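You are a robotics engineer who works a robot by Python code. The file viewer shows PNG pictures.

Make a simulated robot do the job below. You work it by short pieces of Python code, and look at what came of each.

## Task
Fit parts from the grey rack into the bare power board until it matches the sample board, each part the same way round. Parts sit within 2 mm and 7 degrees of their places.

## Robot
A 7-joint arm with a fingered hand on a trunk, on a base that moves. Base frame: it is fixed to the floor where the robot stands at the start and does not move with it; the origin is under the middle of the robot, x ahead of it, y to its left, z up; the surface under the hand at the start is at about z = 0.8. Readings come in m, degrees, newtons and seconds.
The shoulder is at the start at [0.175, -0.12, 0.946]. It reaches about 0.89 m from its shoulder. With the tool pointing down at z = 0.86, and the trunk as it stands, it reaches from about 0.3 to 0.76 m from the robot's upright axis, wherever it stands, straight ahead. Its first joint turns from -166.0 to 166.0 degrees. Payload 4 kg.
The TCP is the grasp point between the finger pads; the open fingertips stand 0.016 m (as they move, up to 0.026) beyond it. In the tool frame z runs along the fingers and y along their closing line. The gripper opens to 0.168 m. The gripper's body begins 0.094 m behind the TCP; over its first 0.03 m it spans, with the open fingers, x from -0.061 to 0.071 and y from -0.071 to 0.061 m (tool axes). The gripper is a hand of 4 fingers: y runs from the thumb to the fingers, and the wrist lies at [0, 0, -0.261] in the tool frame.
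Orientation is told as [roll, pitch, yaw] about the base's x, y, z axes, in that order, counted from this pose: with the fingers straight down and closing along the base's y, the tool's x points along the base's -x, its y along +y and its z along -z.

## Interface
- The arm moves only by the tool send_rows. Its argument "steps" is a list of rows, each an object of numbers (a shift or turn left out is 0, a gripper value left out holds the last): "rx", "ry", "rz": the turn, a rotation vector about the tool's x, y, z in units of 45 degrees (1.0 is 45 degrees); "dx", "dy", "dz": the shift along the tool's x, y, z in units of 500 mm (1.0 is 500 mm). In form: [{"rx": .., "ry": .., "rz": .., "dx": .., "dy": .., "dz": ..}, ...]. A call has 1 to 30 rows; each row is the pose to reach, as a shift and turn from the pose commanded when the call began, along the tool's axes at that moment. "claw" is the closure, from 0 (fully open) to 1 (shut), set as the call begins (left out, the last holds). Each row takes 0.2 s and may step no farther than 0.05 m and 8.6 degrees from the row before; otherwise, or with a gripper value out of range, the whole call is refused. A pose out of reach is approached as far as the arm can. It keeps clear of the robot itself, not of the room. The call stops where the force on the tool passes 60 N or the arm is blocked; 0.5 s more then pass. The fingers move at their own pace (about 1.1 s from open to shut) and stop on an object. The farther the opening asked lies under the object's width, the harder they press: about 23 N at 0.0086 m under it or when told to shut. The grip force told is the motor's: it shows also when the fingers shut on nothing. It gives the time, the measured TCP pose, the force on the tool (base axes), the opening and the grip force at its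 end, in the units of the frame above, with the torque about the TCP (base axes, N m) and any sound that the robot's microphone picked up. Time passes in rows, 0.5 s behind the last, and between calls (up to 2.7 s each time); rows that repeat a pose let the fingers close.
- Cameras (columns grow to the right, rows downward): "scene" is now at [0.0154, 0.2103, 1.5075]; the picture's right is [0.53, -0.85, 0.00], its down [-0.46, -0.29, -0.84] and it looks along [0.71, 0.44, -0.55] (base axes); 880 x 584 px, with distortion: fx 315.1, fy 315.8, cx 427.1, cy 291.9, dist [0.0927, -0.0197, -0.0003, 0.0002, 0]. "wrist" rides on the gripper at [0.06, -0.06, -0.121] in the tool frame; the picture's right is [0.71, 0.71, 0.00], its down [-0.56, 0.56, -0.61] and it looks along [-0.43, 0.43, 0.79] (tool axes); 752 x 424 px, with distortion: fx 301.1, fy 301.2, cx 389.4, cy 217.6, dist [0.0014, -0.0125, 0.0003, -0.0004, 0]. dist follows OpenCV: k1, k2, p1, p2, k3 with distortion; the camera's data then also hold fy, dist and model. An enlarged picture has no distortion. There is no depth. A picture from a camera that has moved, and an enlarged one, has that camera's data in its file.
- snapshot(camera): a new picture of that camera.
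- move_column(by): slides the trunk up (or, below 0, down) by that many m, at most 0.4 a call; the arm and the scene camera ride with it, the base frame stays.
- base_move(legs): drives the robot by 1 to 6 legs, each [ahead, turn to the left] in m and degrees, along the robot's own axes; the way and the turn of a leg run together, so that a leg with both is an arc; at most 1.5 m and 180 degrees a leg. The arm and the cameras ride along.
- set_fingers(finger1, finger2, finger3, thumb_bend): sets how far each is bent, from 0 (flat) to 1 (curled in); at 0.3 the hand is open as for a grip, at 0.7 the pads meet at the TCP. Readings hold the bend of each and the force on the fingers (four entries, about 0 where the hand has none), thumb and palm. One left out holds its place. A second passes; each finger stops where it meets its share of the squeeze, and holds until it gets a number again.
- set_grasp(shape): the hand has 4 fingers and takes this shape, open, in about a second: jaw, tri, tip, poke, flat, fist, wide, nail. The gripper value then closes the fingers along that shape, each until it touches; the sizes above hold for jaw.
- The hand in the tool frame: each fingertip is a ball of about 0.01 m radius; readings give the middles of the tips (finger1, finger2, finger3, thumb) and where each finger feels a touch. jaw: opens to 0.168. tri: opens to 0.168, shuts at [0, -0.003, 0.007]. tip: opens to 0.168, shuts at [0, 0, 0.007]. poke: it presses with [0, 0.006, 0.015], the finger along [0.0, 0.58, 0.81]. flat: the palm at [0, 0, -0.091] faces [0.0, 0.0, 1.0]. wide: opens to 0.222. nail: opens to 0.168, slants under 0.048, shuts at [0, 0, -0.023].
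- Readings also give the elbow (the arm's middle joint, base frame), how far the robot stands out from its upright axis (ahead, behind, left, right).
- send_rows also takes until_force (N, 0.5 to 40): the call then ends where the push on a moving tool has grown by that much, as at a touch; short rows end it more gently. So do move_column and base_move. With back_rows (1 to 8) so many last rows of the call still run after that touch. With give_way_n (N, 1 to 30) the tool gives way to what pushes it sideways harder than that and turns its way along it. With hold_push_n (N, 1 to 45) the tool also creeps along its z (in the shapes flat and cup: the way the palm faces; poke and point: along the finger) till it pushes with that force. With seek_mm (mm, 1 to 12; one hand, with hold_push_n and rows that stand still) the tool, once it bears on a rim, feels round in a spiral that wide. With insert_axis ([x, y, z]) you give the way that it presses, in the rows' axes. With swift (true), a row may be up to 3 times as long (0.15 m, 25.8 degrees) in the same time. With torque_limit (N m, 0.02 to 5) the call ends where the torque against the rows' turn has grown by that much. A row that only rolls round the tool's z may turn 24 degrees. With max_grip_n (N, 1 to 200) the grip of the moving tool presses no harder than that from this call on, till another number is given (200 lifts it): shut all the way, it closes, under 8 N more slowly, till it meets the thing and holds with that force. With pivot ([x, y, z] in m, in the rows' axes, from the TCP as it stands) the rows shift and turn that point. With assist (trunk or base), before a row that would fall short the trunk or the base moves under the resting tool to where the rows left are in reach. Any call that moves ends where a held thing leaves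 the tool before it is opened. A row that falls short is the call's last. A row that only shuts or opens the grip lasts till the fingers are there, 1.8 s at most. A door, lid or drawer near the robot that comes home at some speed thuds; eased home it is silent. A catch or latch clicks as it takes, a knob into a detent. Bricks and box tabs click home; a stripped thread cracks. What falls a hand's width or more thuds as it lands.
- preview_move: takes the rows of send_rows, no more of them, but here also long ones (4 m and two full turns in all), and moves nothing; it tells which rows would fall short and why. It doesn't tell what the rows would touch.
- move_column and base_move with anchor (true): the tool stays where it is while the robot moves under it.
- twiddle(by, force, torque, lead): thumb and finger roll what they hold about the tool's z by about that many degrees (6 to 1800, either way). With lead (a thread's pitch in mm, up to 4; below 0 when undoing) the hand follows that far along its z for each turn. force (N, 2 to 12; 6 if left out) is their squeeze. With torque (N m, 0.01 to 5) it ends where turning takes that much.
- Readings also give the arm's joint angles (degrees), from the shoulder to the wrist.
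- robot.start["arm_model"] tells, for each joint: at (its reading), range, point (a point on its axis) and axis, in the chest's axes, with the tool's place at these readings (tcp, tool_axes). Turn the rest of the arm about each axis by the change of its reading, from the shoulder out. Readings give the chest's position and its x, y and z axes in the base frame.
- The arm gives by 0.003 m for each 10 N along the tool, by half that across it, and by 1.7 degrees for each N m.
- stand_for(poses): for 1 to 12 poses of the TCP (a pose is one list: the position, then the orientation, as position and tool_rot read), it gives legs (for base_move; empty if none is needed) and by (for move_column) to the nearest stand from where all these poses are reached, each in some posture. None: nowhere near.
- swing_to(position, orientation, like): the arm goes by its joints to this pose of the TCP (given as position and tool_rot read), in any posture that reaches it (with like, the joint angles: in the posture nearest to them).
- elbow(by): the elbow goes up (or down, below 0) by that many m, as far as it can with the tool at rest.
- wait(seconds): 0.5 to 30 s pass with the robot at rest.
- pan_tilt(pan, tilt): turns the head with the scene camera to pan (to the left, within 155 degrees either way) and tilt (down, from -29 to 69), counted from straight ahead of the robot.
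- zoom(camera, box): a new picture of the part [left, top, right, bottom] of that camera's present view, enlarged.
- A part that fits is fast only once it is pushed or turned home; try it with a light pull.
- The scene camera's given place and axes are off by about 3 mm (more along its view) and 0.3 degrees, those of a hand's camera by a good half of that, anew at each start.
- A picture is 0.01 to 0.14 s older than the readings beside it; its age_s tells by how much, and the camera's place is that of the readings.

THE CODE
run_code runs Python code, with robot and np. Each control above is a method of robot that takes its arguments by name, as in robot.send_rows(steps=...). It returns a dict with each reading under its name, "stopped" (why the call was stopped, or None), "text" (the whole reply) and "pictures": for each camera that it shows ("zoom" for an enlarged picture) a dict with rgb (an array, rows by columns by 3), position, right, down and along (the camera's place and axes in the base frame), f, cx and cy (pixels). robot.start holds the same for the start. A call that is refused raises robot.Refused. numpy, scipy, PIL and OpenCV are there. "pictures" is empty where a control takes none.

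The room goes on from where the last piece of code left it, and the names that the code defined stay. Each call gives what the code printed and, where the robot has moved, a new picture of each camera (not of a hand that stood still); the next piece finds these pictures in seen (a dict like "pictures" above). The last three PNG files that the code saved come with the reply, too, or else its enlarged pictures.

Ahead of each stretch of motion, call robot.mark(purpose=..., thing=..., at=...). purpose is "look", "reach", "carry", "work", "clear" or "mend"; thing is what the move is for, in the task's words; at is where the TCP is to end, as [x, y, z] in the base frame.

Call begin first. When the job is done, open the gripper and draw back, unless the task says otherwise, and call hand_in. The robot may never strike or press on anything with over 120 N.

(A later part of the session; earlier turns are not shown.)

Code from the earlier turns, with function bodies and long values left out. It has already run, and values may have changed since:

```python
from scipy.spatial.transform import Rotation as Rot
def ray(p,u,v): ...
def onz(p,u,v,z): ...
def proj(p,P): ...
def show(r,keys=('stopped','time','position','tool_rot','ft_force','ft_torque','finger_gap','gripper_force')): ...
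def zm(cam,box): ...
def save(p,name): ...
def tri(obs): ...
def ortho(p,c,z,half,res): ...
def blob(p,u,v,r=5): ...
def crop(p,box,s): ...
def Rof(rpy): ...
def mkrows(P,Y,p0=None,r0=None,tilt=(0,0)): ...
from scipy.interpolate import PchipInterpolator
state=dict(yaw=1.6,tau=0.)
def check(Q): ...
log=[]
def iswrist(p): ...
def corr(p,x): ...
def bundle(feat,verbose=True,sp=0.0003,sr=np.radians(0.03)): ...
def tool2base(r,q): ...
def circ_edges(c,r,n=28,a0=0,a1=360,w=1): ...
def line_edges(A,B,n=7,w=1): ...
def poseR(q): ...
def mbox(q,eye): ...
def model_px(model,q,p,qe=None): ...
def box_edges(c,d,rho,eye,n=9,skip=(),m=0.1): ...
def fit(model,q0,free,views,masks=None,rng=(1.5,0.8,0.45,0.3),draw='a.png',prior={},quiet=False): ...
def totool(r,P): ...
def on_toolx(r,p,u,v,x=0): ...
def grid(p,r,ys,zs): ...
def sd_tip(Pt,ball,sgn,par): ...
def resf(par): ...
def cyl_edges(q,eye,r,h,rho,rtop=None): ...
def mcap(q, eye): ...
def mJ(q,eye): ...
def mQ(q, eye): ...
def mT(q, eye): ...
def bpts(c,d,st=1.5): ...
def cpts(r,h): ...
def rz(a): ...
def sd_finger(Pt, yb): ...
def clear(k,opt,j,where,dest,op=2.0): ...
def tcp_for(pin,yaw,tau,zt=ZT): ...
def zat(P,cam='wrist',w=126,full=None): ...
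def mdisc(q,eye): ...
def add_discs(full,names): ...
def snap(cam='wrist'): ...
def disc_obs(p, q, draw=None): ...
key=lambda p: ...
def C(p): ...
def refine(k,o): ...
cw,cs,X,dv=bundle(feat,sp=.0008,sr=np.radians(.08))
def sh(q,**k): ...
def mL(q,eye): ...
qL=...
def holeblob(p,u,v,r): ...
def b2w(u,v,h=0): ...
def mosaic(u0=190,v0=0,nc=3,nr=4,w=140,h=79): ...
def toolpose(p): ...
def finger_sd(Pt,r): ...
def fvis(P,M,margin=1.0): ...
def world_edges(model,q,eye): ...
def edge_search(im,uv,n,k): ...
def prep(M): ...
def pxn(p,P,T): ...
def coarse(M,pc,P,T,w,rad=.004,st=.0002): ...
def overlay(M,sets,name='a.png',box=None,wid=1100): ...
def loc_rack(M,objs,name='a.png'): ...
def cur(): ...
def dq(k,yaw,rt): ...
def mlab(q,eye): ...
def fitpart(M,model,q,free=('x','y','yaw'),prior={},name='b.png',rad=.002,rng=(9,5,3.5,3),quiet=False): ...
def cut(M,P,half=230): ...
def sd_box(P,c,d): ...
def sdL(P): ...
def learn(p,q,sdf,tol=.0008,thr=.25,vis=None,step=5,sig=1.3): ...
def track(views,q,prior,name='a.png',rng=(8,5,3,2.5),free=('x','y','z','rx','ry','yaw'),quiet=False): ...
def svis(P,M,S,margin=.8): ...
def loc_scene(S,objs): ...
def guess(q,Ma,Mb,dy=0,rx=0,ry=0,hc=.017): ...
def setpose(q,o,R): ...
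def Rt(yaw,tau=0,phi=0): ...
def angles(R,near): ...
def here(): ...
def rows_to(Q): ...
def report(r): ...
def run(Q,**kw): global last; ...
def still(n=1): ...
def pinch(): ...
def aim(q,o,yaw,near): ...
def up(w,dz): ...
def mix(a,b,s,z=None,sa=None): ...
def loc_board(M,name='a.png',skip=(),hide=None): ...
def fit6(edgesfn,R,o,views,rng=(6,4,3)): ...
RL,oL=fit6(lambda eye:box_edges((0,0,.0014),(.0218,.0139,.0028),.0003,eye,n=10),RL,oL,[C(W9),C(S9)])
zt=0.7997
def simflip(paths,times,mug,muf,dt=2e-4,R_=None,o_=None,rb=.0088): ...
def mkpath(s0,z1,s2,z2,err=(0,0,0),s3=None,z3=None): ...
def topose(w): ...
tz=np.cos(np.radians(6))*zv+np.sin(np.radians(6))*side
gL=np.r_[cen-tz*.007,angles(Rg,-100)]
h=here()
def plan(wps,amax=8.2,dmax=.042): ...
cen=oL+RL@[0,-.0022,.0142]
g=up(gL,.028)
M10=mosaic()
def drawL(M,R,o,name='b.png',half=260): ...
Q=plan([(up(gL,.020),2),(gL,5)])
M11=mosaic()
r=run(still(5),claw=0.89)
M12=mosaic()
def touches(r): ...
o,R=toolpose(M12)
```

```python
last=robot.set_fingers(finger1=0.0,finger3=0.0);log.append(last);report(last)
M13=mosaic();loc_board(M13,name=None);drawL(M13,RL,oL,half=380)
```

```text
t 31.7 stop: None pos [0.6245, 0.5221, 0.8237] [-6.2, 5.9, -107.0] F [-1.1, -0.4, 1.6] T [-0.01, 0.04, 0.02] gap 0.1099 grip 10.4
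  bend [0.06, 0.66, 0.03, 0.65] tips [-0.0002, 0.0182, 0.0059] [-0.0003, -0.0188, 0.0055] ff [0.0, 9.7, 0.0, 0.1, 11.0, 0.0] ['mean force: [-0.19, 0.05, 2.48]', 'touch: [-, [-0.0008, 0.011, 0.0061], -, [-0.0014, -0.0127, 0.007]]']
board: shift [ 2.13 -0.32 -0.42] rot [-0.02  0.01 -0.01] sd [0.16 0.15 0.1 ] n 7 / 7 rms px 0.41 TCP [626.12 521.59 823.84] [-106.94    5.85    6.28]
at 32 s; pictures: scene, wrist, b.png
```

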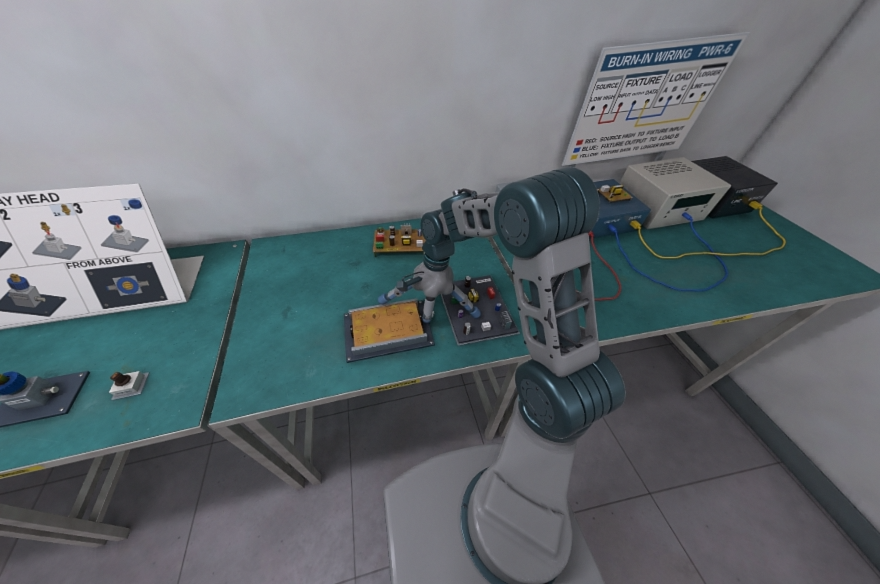

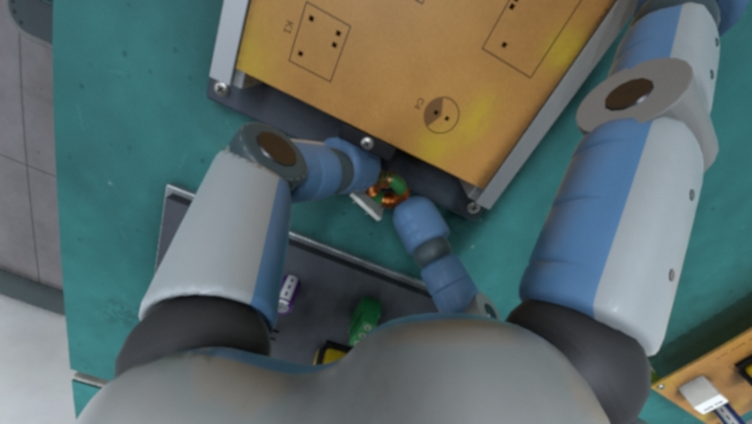

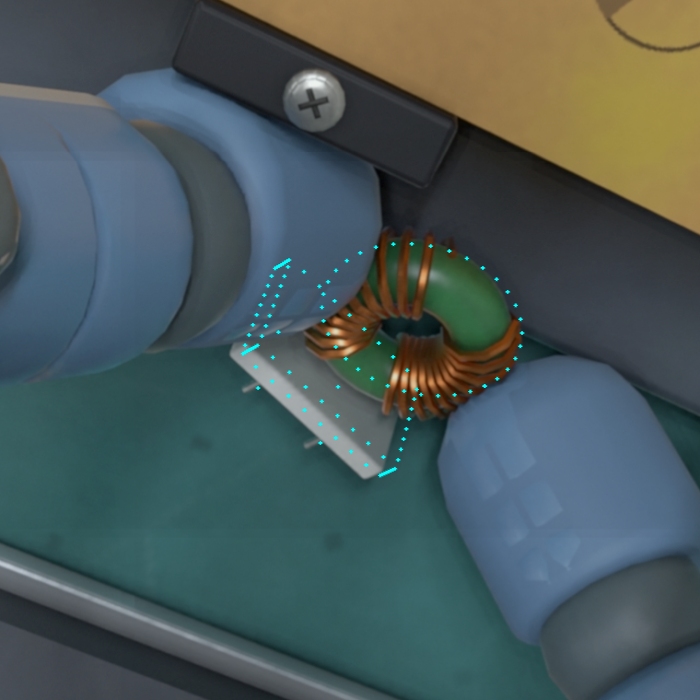

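```python
h=here()
Q=plan([(up(h,.005),3),(up(h,.022),4)])
r=run(Q)
M14=mosaic();loc_board(M14,name=None)
def cutT(M,half=260,pt=(0,0,.012)):
    o,R=toolpose(M);return cut(M,o+R@pt,half)
save(np.hstack([cutT(M) for M in(M12,M13,M14)]),'a.png')
S14=zat(state['p']-[0,0,.012],cam='scene',w=50);save(S14,'b.png')
```

```text
rows 7 max step mm 5.7 deg 0.0
aim [626.1 521.6 845.8] [-106.9    6.     6.2]
t 33.4 stop: None pos [0.6249, 0.521, 0.846] [-6.1, 5.9, -107.0] F [-0.1, -0.1, -0.9] T [-0.01, 0.01, 0.01] gap 0.1092 grip 9.8
  bend [0.06, 0.66, 0.06, 0.65] tips [-0.0002, 0.0182, 0.0059] [-0.0003, -0.0188, 0.0055] ff [0.1, 9.5, 0.0, 0.0, 9.8, 0.0] ['touch: [-, [-0.0015, 0.0107, 0.0061], -, [-0.0002, -0.0121, 0.0053]]']
board: shift [ 2.18 -0.07 -1.12] rot [-0.01  0.01  0.  ] sd [0.18 0.17 0.13] n 7 / 7 rms px 0.29 TCP [626.05 520.93 845.47] [-106.94    5.93    6.18]
at 33 s; pictures: scene, wrist, a.png, b.png
```

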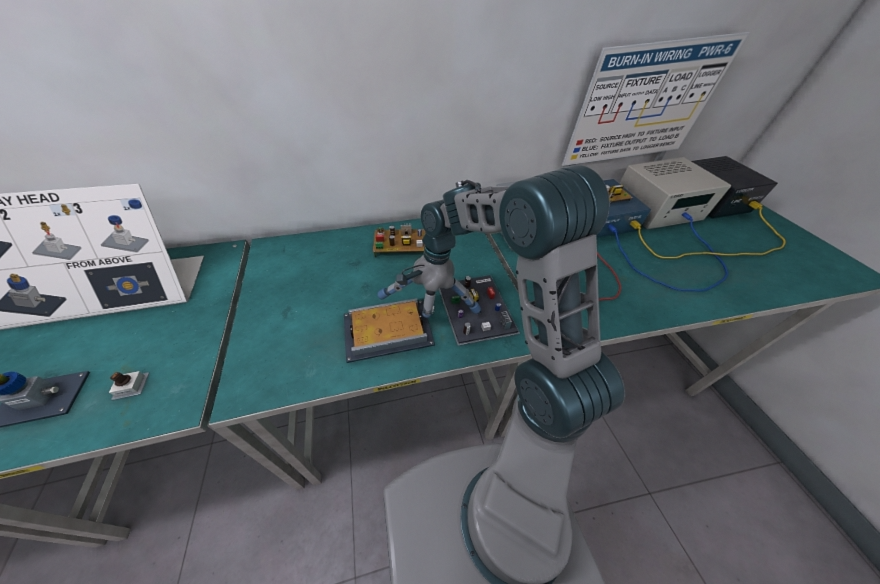

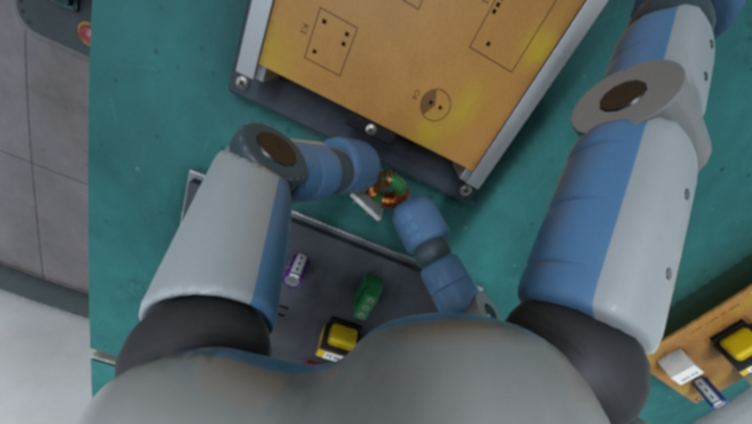

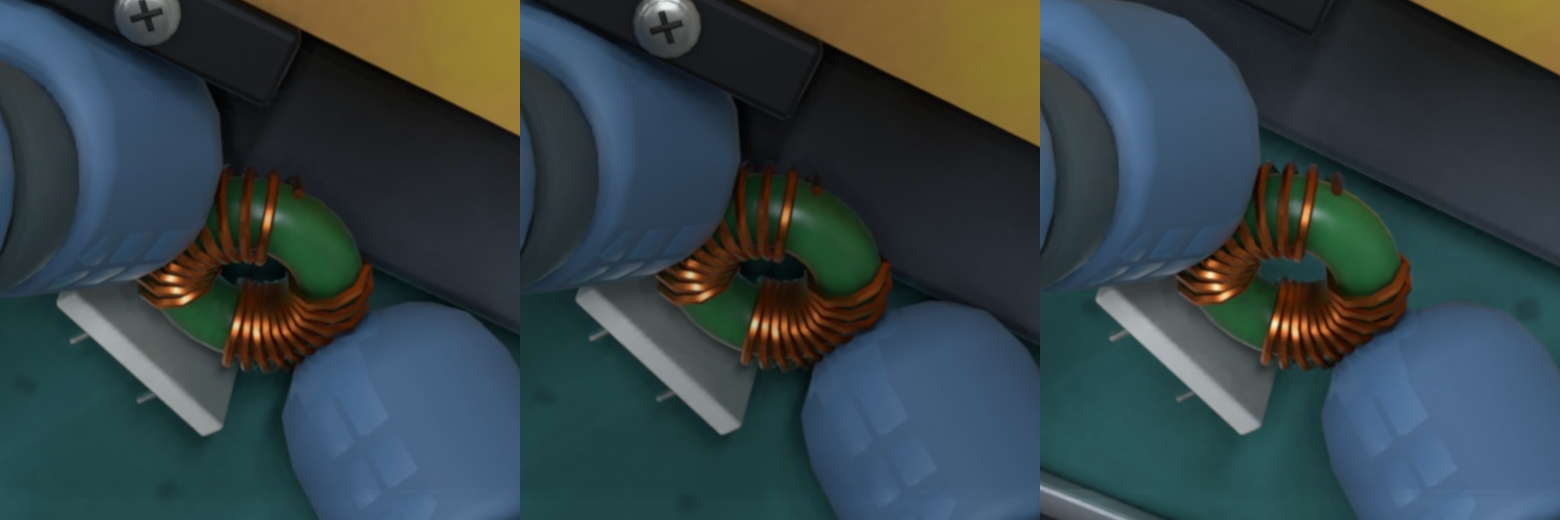

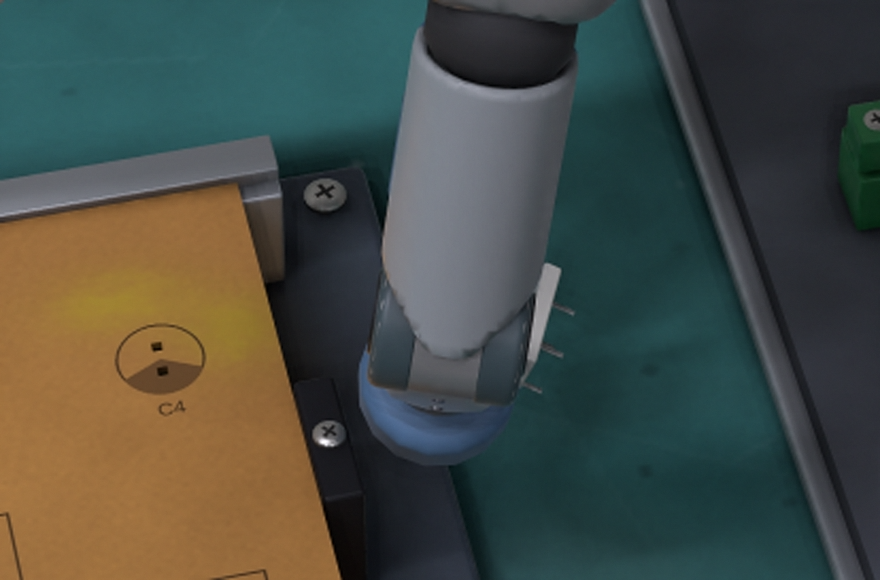

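```python
for r_ in log[-6:]: print(r_['time'],r_['bend'],r_['fingertips'][0],r_['fingertips'][2])
q11=setpose({},oL,RL)
def sdL(P): return np.minimum(sd_box(P,[0,0,.0014],[.0218,.0139,.0028]),np.hypot(np.hypot(P[...,0],P[...,2]-.0142)-.0068,P[...,1])-.0043)
# poses with large tilt: keep as matrix
def poseR(q):
    R=rz(q['yaw']) if 'rx' not in q else Rot.from_rotvec([q['rx'],q['ry'],0],degrees=True).as_matrix()@rz(q['yaw'])
    return R@q['B'] if 'B' in q else R
def mkq(o,R): return dict(x=o[0],y=o[1],z=o[2],rx=0.,ry=0.,yaw=0.,B=R)
def posq(q): return np.array([q['x'],q['y'],q['z']])
def learn2(M,q,sdf,**k):
    return learn(C(M),q,sdf,vis=M,**k)
q11=mkq(oL,RL);LW2=learn2(M11,q11,sdL)
def carryq(q,Ma,Mb):
    oa,Ra=toolpose(Ma);ob_,Rb=toolpose(Mb);Tm=Rb@Ra.T;return mkq(ob_+Tm@(posq(q)-oa),Tm@poseR(q))
def recentre(M,q,E,rad=.003):
    P=E[0]@poseR(q).T+posq(q);ok=fvis(P,M,.5);d=coarse(M,C(M),P[ok],(E[1]@poseR(q).T)[ok],np.ones(ok.sum()),rad=rad);return dict(q,x=q['x']+d[0],y=q['y']+d[1])
q14=recentre(M14,carryq(q11,M11,M14),LW2);z0=carryq(q11,M11,M14)['z']
for i in range(4): q14=track([(C(M14),LW2,lambda P:fvis(P,M14,.5))],q14,lambda q:(q['z']-z0)/.001,rng=(5,3,2.5),name='a.png' if i==3 else None)
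o,R=toolpose(M14);print('part in tool',(posq(q14)-o)@R*1e3,'\n',R.T@poseR(q14),'ring centre',(posq(q14)+poseR(q14)[:,2]*.0142-o)@R*1e3)
```

```text
23.3 [0.06, 0.69, 0.0, 0.74] [0.1231, -0.0005, -0.0127] [-0.1256, 0.0004, -0.0155]
26.8 [0.05, 0.64, 0.04, 0.64] [0.1246, 0.0, -0.0127] [-0.1239, 0.0006, -0.0125]
28.9 [0.05, 0.63, 0.04, 0.63] [0.1246, 0.0, -0.0127] [-0.1239, 0.0006, -0.0125]
30.8 [0.14, 0.66, 0.14, 0.65] [0.1136, 0.0, -0.0035] [-0.1132, -0.0002, -0.0036]
31.7 [0.06, 0.66, 0.03, 0.65] [0.122, 0.0001, -0.0106] [-0.1257, -0.0007, -0.0155]
33.4 [0.06, 0.66, 0.06, 0.65] [0.122, 0.0001, -0.0106] [-0.1224, 0.0002, -0.0138]
track {'x': (618.84, 0.06), 'y': (509.31, 0.11), 'z': (829.66, 0.2), 'rx': (0.08, 0.17), 'ry': (-0.75, 0.17), 'yaw': (-1.1, 0.06)} n [948] med px 0.17
track {'x': (618.84, 0.06), 'y': (509.29, 0.11), 'z': (829.62, 0.2), 'rx': (0.07, 0.17), 'ry': (-0.77, 0.17), 'yaw': (-1.11, 0.06)} n [948] med px 0.2
track {'x': (618.84, 0.06), 'y': (509.29, 0.11), 'z': (829.62, 0.2), 'rx': (0.07, 0.17), 'ry': (-0.77, 0.17), 'yaw': (-1.11, 0.06)} n [948] med px 0.2
track {'x': (618.84, 0.06), 'y': (509.29, 0.11), 'z': (829.62, 0.2), 'rx': (0.07, 0.17), 'ry': (-0.77, 0.17), 'yaw': (-1.11, 0.06)} n [948] med px 0.2
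part in tool [-14.7992  -1.9326  14.6862] 
 [[-0.1014  0.2589  0.9605]
 [ 0.9948  0.0198  0.0997]
 [ 0.0068  0.9657 -0.2596]] ring centre [-1.1593 -0.5165 10.9997]
at 33 s; pictures: a.png
```

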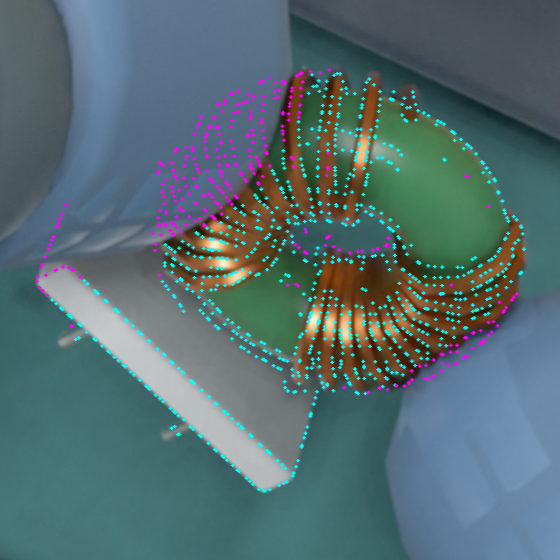

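```python
state['p']=toolpose(M14)[0]
def edge_x(y): return 0.4544-(y-0.5598)*0.0342
psi=8;ys=.82;oS=np.array([edge_x(ys)+.042,ys,zt+.0043])
# the part's +y looks away from the hand
gS=aim(q14,oS,psi-90,-175);print(gS)
h=here()
w1=np.r_[.605,.575,.878,-122,6,5];w2=np.r_[.51,.78,.868,-166,12,gS[5]*.5];w3=up(gS,.014);w3[0]-=.003
Q=plan([(up(h,.016),2),(w1,4),(w2,8),(w3,12)],amax=7.5)
print(robot.preview_move(steps=rows_to(Q))['text'])
for q in Q[::2]:
    R=Rt(*q[3:]);print(q.round(3),'f3',(q[:3]+R@[-.1224,0,-.0138]).round(3),'f1',(q[:3]+R@[.1224,0,-.0138]).round(3))
```

```text
[   0.4773    0.8182    0.8222 -150.4823   73.8737  -21.1385]
rows 28 max step mm 33.5 deg 7.4
every row is in reach
fingertips at the last pose, as now bent (base frame): [[0.493, 0.835, 0.957], [0.483, 0.802, 0.837], [0.432, 0.801, 0.722], [0.477, 0.839, 0.833]]
[   0.626    0.521    0.851 -106.921    5.966    6.169] f3 [0.592 0.403 0.852] f1 [0.662 0.636 0.878]
[   0.625    0.524    0.866 -107.894    5.967    6.11 ] f3 [0.588 0.407 0.867] f1 [0.663 0.638 0.892]
[   0.615    0.55     0.875 -115.374    5.982    5.591] f3 [0.563 0.439 0.876] f1 [0.668 0.659 0.902]
[   0.601    0.585    0.878 -124.42     6.038    4.655] f3 [0.532 0.482 0.879] f1 [0.67  0.683 0.904]
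[   0.579    0.635    0.877 -136.348    6.663    1.8  ] f3 [0.491 0.55  0.876] f1 [0.666 0.718 0.905]
[   0.552    0.696    0.874 -149.902    7.945   -2.546] f3 [0.445 0.634 0.871] f1 [0.655 0.756 0.905]
[   0.527    0.749    0.871 -161.108    9.742   -7.075] f3 [0.41  0.711 0.864] f1 [0.638 0.789 0.906]
[   0.51     0.78     0.868 -165.992   11.911  -10.479] f3 [0.391 0.752 0.856] f1 [0.623 0.81  0.907]
[   0.501    0.79     0.864 -165.071   17.317  -12.811] f3 [0.384 0.762 0.84 ] f1 [0.61  0.822 0.913]
[   0.493    0.799    0.858 -162.578   27.848  -15.098] f3 [0.383 0.768 0.813] f1 [0.59  0.833 0.927]
[   0.486    0.806    0.851 -159.209   41.092  -17.202] f3 [0.391 0.774 0.781] f1 [0.563 0.84  0.942]
[   0.481    0.812    0.845 -155.654   54.628  -18.986] f3 [0.405 0.783 0.753] f1 [0.534 0.841 0.952]
[   0.477    0.816    0.84  -152.603   66.038  -20.312] f3 [0.42  0.792 0.733] f1 [0.508 0.838 0.957]
[   0.475    0.818    0.837 -150.747   72.902  -21.041] f3 [0.43  0.799 0.723] f1 [0.493 0.834 0.957]
at 33 s; pictures: scene, wrist
```

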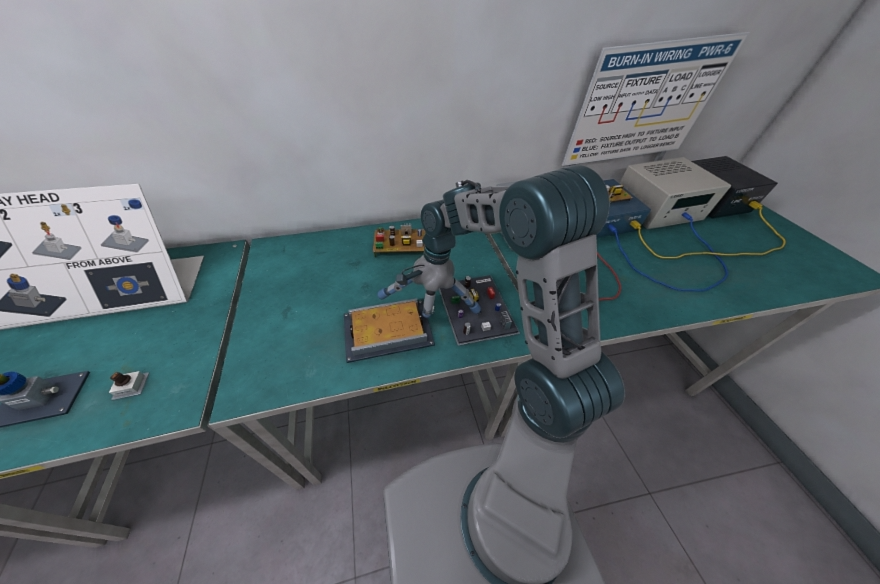

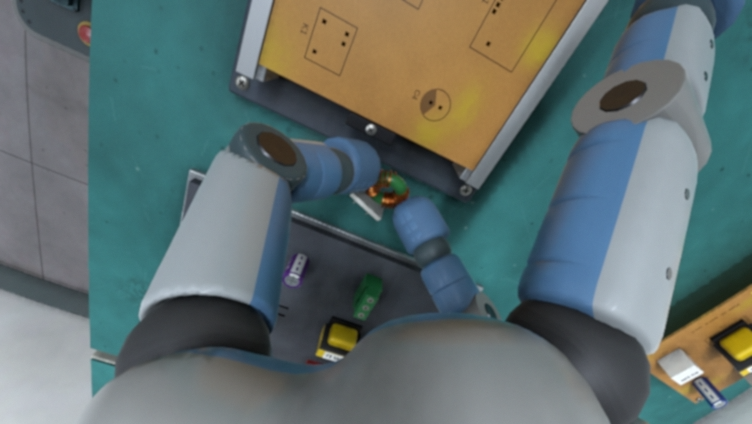

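```python
robot.mark(purpose='mend',thing='stand choke L1 on its pins',at=[float(v) for v in gS[:3]])
r=run(Q);print(r['joint angles'],r['fingertips'])
M15=mosaic();dv[key(M15)]=np.zeros(6)
save(np.hstack([cutT(M) for M in(M14,M15)]),'a.png')
S15=zat(state['p']-[0,0,.012],cam='scene',w=90);save(S15,'b.png')
```

```text
aim [474.3 818.2 836.2] [-150.5   73.9  -21.1]
t 39.4 stop: None pos [0.4748, 0.8199, 0.8367] [20.9, 74.0, -150.8] F [0.1, -0.4, 0.9] T [0.0, 0.04, -0.02] gap 0.1092 grip 9.9
  bend [0.06, 0.66, 0.06, 0.65] tips [-0.0002, 0.0182, 0.0059] [-0.0003, -0.0188, 0.0055] ff [0.0, 9.5, 0.0, 0.0, 9.6, 0.0] ['touch: [-, [-0.0008, 0.0107, 0.0065], -, [0.0006, -0.0111, 0.006]]']
[-3.5, -116.5, 57.7, 115.6, 76.6, 24.8, 173.6] [[0.122, 0.0001, -0.0106], [-0.0002, 0.0182, 0.0059], [-0.1224, 0.0002, -0.0138], [-0.0003, -0.0188, 0.0055]]
at 39 s; pictures: scene, wrist, a.png, b.png
```

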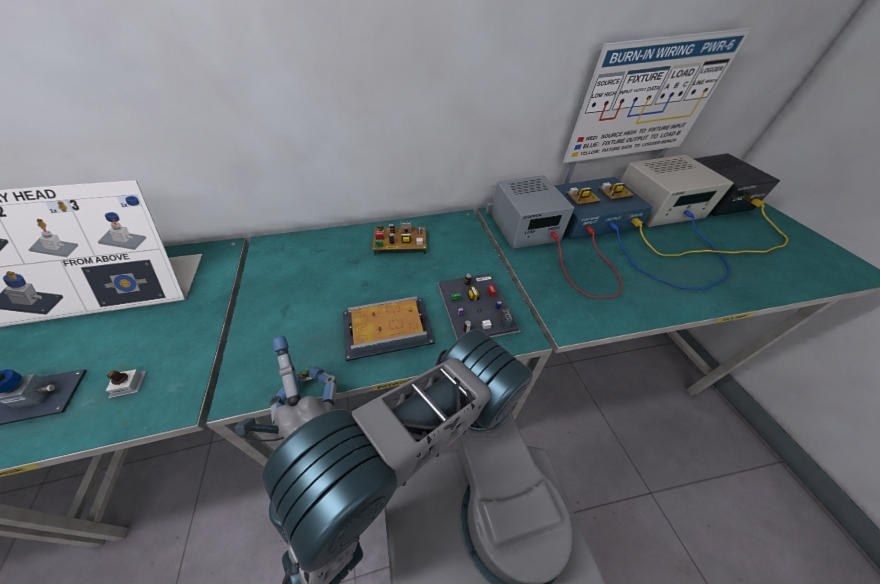

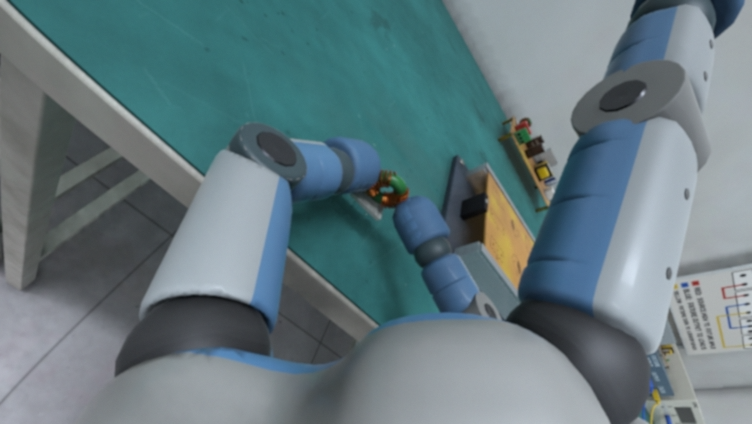

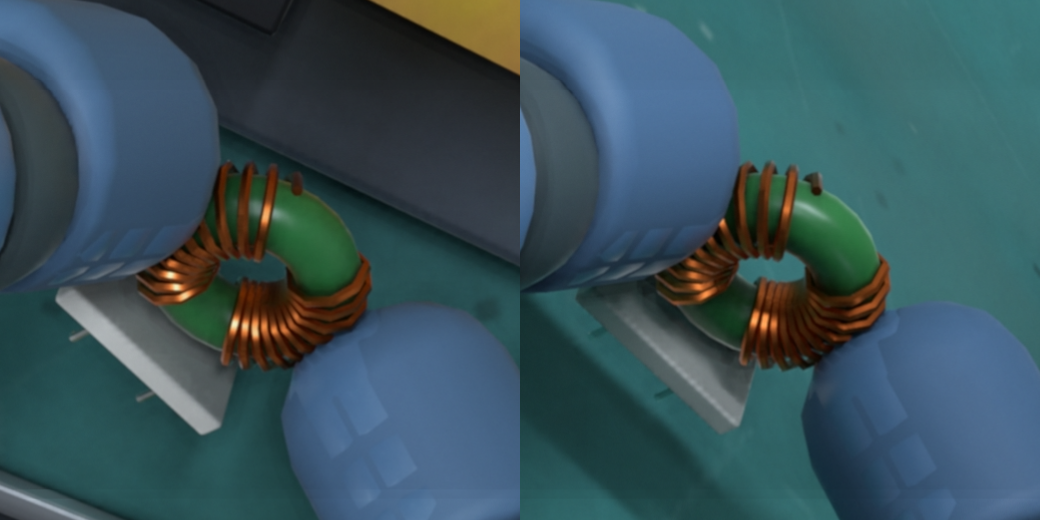

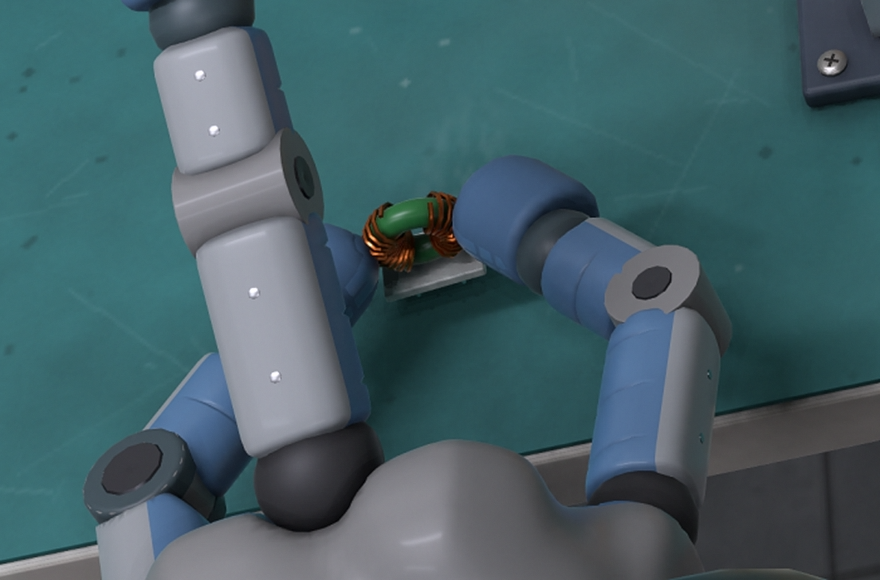

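```python
g=up(gS,-.003)
Q=plan([(up(gS,.005),3),(g,7)])
r=run(Q,until_force=1.5)
M16=mosaic();dv[key(M16)]=np.zeros(6)
save(np.hstack([cutT(M) for M in(M15,M16)]),'a.png');print(r['joint angles'])
```

```text
rows 10 max step mm 4.2 deg 0.0
aim [477.3 818.2 819.2] [-150.5   73.9  -21.1]
t 41.6 stop: stopped in row 9: the force on the tool changed by as much as was asked; the commanded pose now lies on the row's line, as far along as the tool got pos [0.4772, 0.8207, 0.8222] [21.2, 74.0, -150.5] F [0.2, -0.3, 1.1] T [0.0, 0.02, -0.03] gap 0.1092 grip 9.5
  bend [0.06, 0.66, 0.06, 0.65] tips [-0.0002, 0.0182, 0.0059] [-0.0003, -0.0188, 0.0055] ff [0.0, 9.9, 0.1, 0.1, 9.6, 0.0] ['touch: [-, [-0.0019, 0.011, 0.0054], -, [0.0001, -0.0118, 0.0057]]', "stopped in row 9: the force on the tool changed by as much as was asked; the commanded pose now lies on the row's line, as far along as the tool got"]
[-1.4, -117.6, 61.1, 112.4, 76.4, 23.9, 173.5]
at 42 s; pictures: scene, wrist, a.png
```

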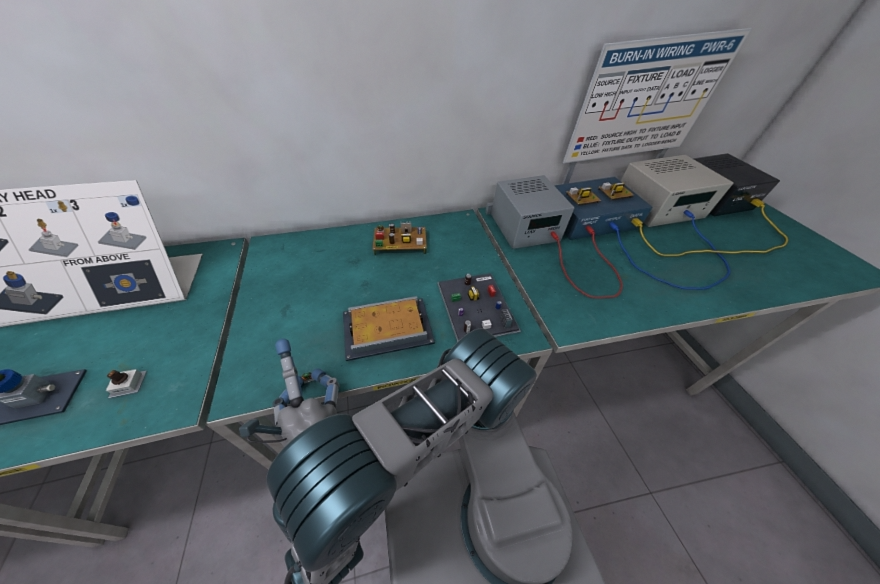

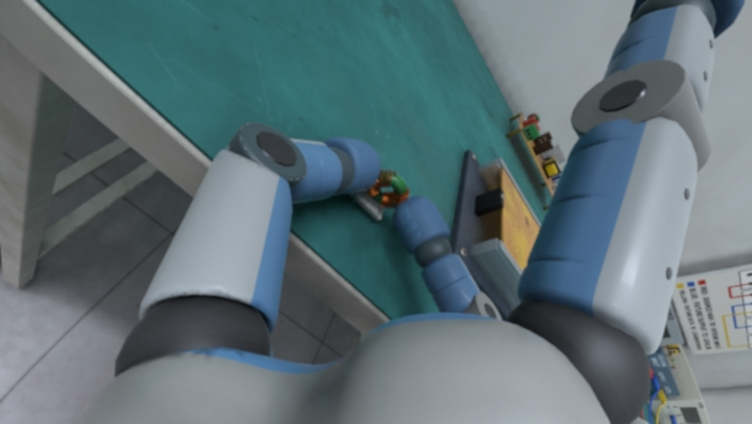

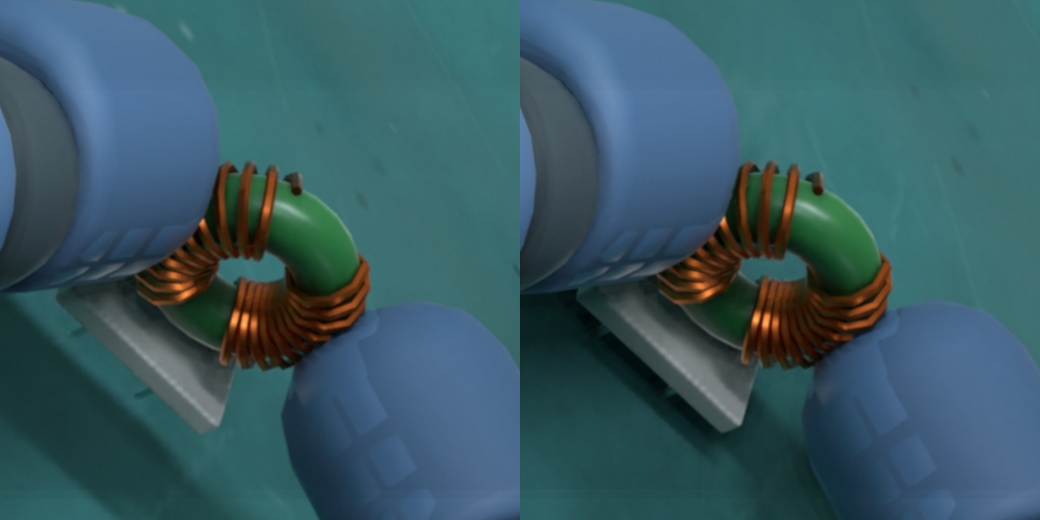

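```python
r=run(still(2),claw=0.80)
M17=mosaic();dv[key(M17)]=np.zeros(6)
save(np.hstack([cutT(M) for M in(M16,M17)]),'a.png')
S17=zat(state['p']-[0,0,.008],cam='scene',w=70);save(S17,'b.png')
```

```text
aim [477.2 820.7 822.2] [-150.5   73.9  -21.1]
t 42.7 stop: None pos [0.4773, 0.8208, 0.822] [21.2, 73.8, -150.5] F [0.0, -0.5, -0.3] T [0.01, 0.01, 0.05] gap 0.0348 grip 0.0
  bend [0.05, 0.62, 0.05, 0.61] tips [0.0006, 0.0265, 0.0072] [-0.0003, -0.0264, 0.0059] ff [0.0, 0.0, 0.0, 0.0, 0.0, 0.0] ['mean force: [-0.27, -0.09, 0.67]']
at 43 s; pictures: scene, wrist, a.png, b.png
```

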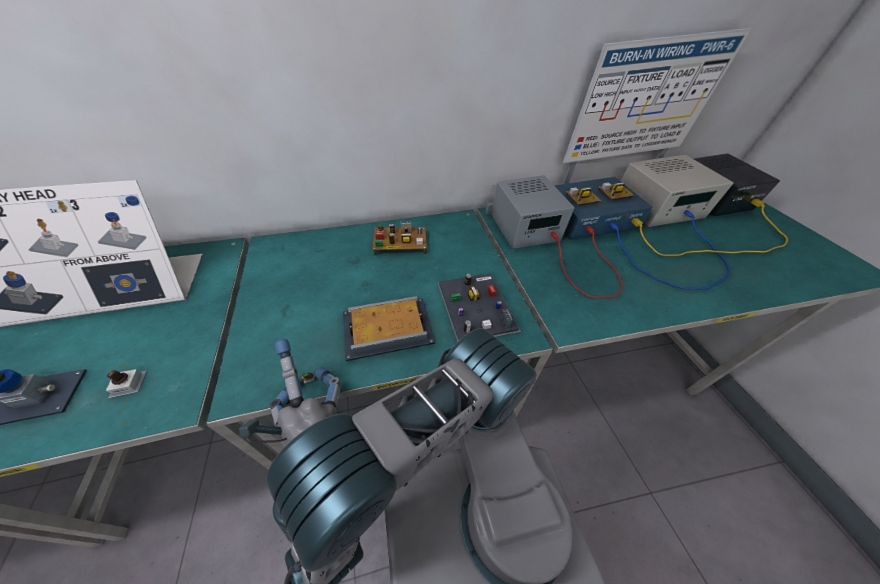

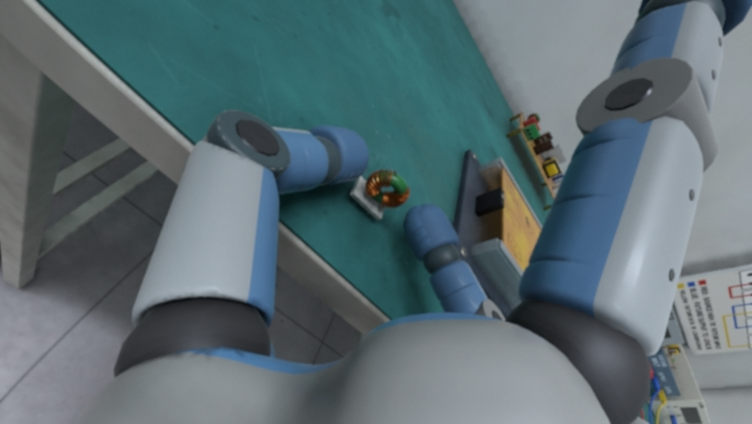

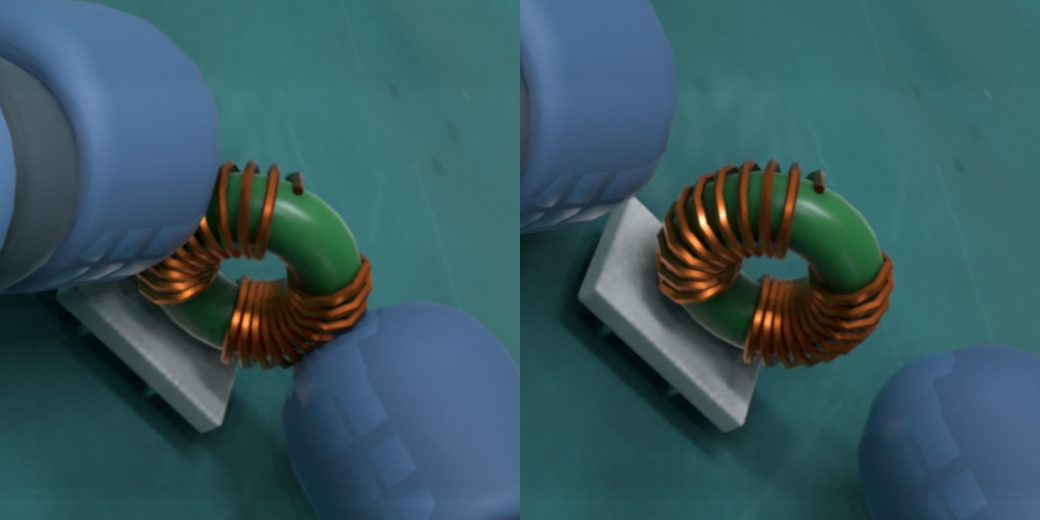

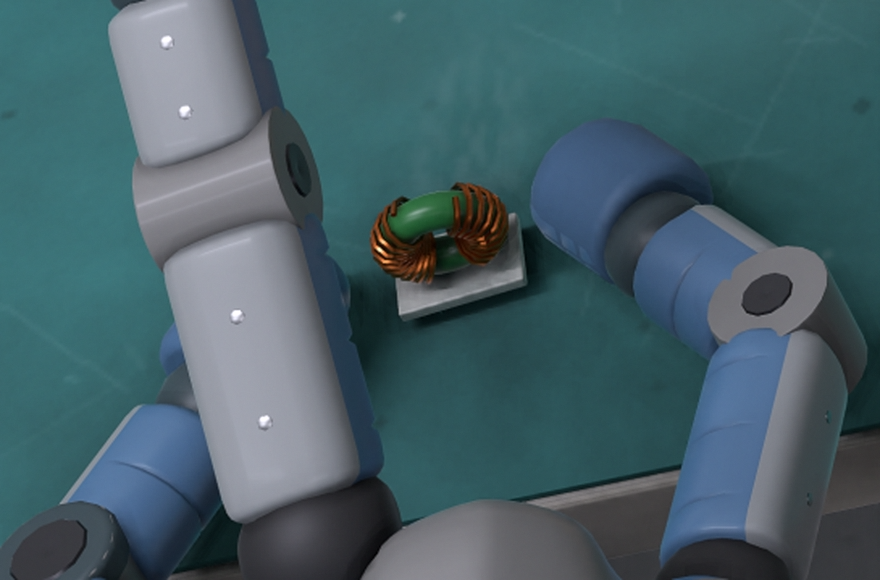

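```python
q17=carryq(q14,M14,M17);o=posq(q17);print(o,poseR(q17))
gR=np.r_[o[0],o[1],zt+.0043+.017+.007,-82,0,0]
robot.mark(purpose='mend',thing='grip choke L1 anew',at=[float(v) for v in gR[:3]])
h=here();w1=up(h,.026);w1[0]-=.008
w2=np.r_[h[0]-.002,h[1],.862,-150,42,-12];w3=np.r_[o[0],o[1],.862,-118,10,-2];g=up(gR,.028)
Q=plan([(w1,3),(w2,6),(w3,7),(g,6)],amax=8)
print(robot.preview_move(steps=rows_to(Q))['text'])
for q in Q[::2]:
    R=Rt(*q[3:]);print(q.round(3),'f3',(q[:3]+R@[-.1224,0,-.0138]).round(3),'tips',(q[:3]+R@[0,.0265,.007]).round(3),(q[:3]+R@[0,-.0265,.007]).round(3))
```

```text
[0.486  0.8216 0.8046] [[ 0.1387  0.9903 -0.0015]
 [-0.9903  0.1387 -0.0001]
 [ 0.0001  0.0015  1.    ]]
rows 23 max step mm 11.7 deg 7.9
every row is in reach
fingertips at the last pose, as now bent (base frame): [[0.469, 0.943, 0.867], [0.512, 0.824, 0.848], [0.503, 0.697, 0.868], [0.46, 0.817, 0.849]]
[   0.475    0.821    0.828 -150.482   73.874  -21.139] f3 [0.432 0.802 0.714] tips [0.486 0.796 0.828] [0.478 0.848 0.823]
[   0.469    0.821    0.848 -150.482   73.874  -21.139] f3 [0.426 0.802 0.734] tips [0.48  0.796 0.848] [0.472 0.848 0.843]
[   0.47     0.821    0.855 -150.437   68.938  -19.747] f3 [0.419 0.797 0.745] tips [0.482 0.796 0.855] [0.472 0.847 0.849]
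[   0.472    0.821    0.86  -150.294   56.797  -16.298] f3 [0.402 0.785 0.764] tips [0.485 0.797 0.86 ] [0.471 0.847 0.852]
[   0.475    0.821    0.862 -150.059   44.073  -12.616] f3 [0.389 0.775 0.786] tips [0.489 0.797 0.861] [0.47  0.846 0.853]
[   0.478    0.821    0.862 -147.325   34.157   -9.55 ] f3 [0.385 0.764 0.805] tips [0.494 0.799 0.86 ] [0.47  0.845 0.853]
[   0.482    0.821    0.862 -138.78    24.132   -6.282] f3 [0.392 0.745 0.824] tips [0.501 0.802 0.858] [0.468 0.843 0.853]
[   0.485    0.821    0.862 -127.482   15.367   -3.482] f3 [0.41  0.725 0.843] tips [0.507 0.806 0.857] [0.466 0.839 0.854]
[   0.486    0.822    0.862 -116.559    9.369   -1.862] f3 [0.431 0.712 0.856] tips [0.51  0.811 0.856] [0.463 0.834 0.854]
[   0.486    0.822    0.86  -102.644    4.879   -0.932] f3 [0.459 0.702 0.864] tips [0.512 0.816 0.854] [0.46  0.828 0.853]
[  0.486   0.822   0.857 -88.482   1.399  -0.259] f3 [0.489 0.699 0.868] tips [0.513 0.822 0.851] [0.46  0.821 0.85 ]
[  0.486   0.822   0.856 -82.      0.      0.   ] f3 [0.503 0.7   0.87 ] tips [0.512 0.825 0.849] [0.46  0.818 0.849]
at 43 s; pictures: scene, wrist
```

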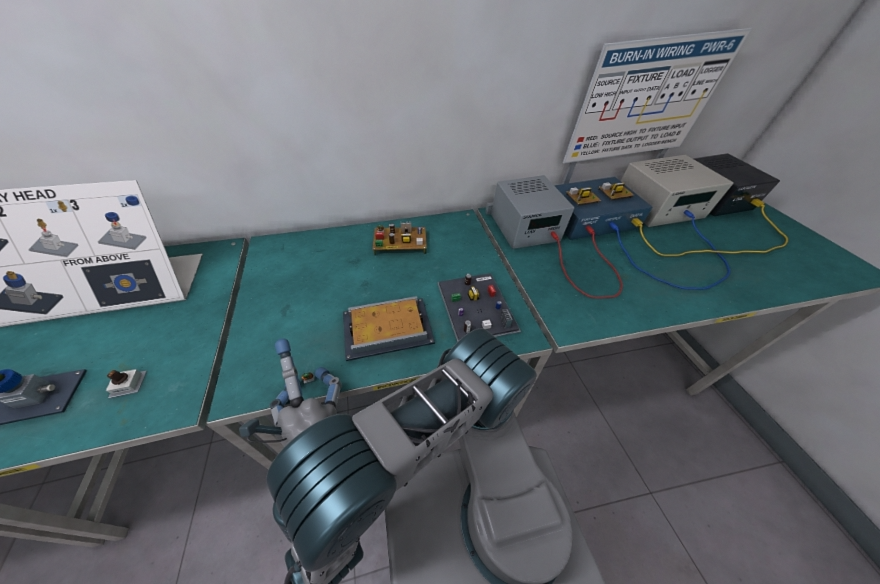

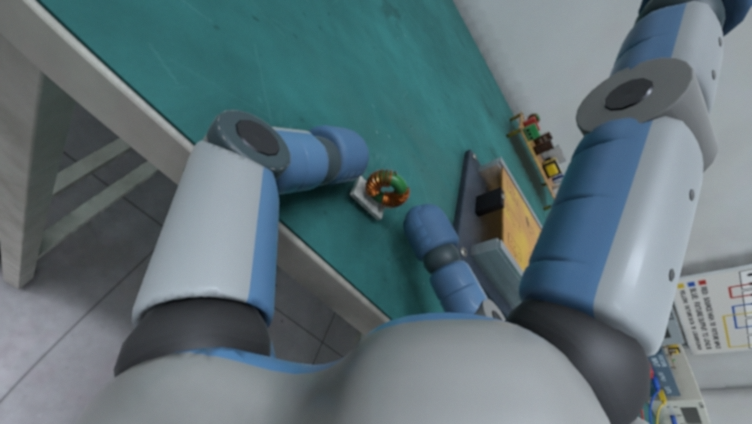

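```python
w1[2]+=.004;w2[2]+=.008;w3[2]+=.007
Q=plan([(w1,3),(w2,6),(w3,7),(up(g,.002),6)],amax=8)
r=run(Q);print(r['joint angles'])
M18=mosaic();dv[key(M18)]=np.zeros(6);state['p']=toolpose(M18)[0];print(state['p'])
qS=dict(qL,x=o[0],y=o[1],z=zt+.0043,yaw=-82,dx=.0218,dy=.0139,hb=.0028)
qS=fitpart(M18,mL,qS,rad=.004)
```

```text
rows 23 max step mm 13.2 deg 7.9
aim [486.  821.6 858. ] [-82.   0.   0.]
t 47.7 stop: None pos [0.4865, 0.8203, 0.8583] [-0.1, 0.4, -82.2] F [0.7, -0.1, 0.3] T [-0.03, 0.0, -0.01] gap 0.0344 grip 0.0
  bend [0.05, 0.62, 0.05, 0.61] tips [0.0006, 0.0265, 0.0072] [-0.0003, -0.0264, 0.0059] ff [0.1, 0.0, 0.0, 0.1, 0.0, 0.0] []
[10.2, -74.4, 24.8, 97.4, -0.4, 57.5, 58.3]
[0.4843 0.821  0.8586]
part {'x': (486.01, 0.05), 'y': (821.39, 0.04), 'yaw': (-81.37, 0.41)} n 28 med px 0.02
at 48 s; pictures: scene, wrist, b.png
```

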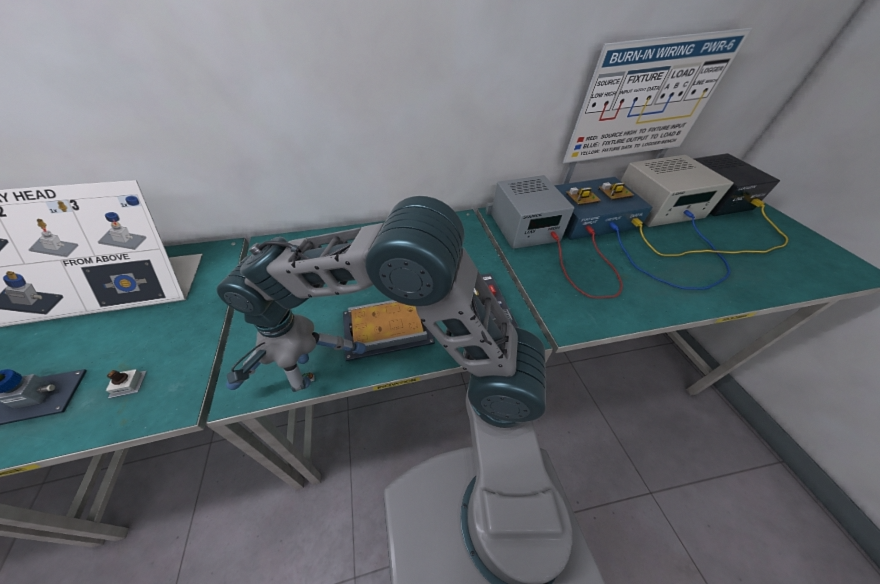

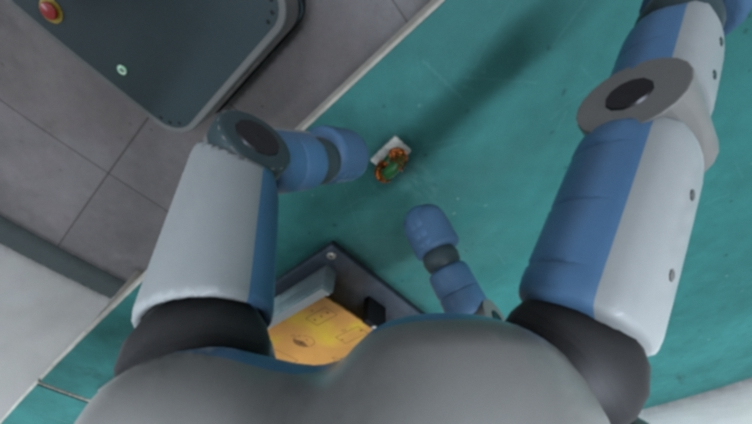

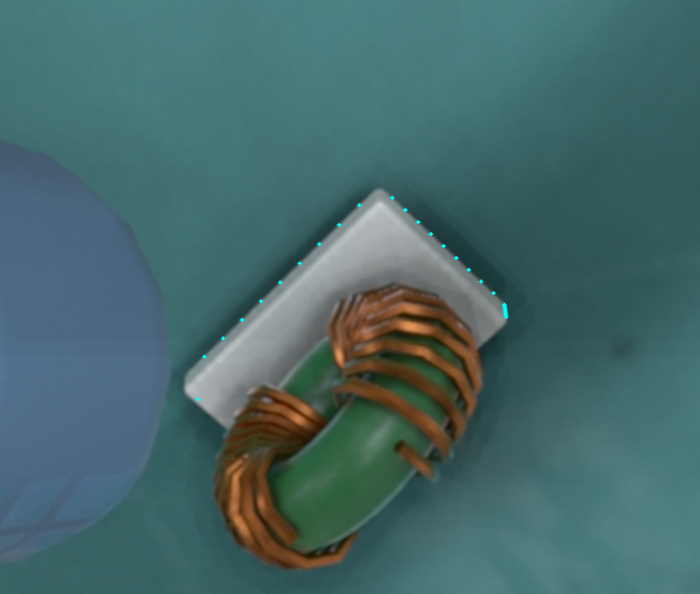

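```python
gR=np.r_[qS['x'],qS['y'],zt+.0043+.0172+.0066,qS['yaw'],0,0]
Q=plan([(up(gR,.022),2),(gR,5)])
r=run(Q,claw=0.885,until_force=3)
M19=mosaic(nr=5);dv[key(M19)]=np.zeros(6);o,R=toolpose(M19);print(o)
qS2=fitpart(M19,mL,qS,rad=.003);state['p']=o
print('part centre in tool',(posq(qS2)+[0,0,.0172]-o)@R*1e3)
```

```text
rows 7 max step mm 5.8 deg 0.3
aim [486.  821.4 827.8] [-81.4   0.    0. ]
t 49.4 stop: None pos [0.489, 0.8205, 0.827] [-0.2, 0.0, -81.5] F [0.6, -0.3, 0.1] T [0.0, 0.02, -0.03] gap 0.0193 grip 0.0
  bend [0.05, 0.66, 0.05, 0.65] tips [-0.0005, 0.0189, 0.0065] [0.0001, -0.02, 0.0072] ff [0.1, 0.0, 0.0, 0.1, 0.0, 0.1] []
[0.4872 0.82   0.8272]
part {'x': (485.19, 0.09), 'y': (821.1, 0.04), 'yaw': (-80.72, 0.64)} n 17 med px 0.36
part centre in tool [ 1.4311 -1.7948  6.0135]
at 49 s; pictures: scene, wrist, b.png
```

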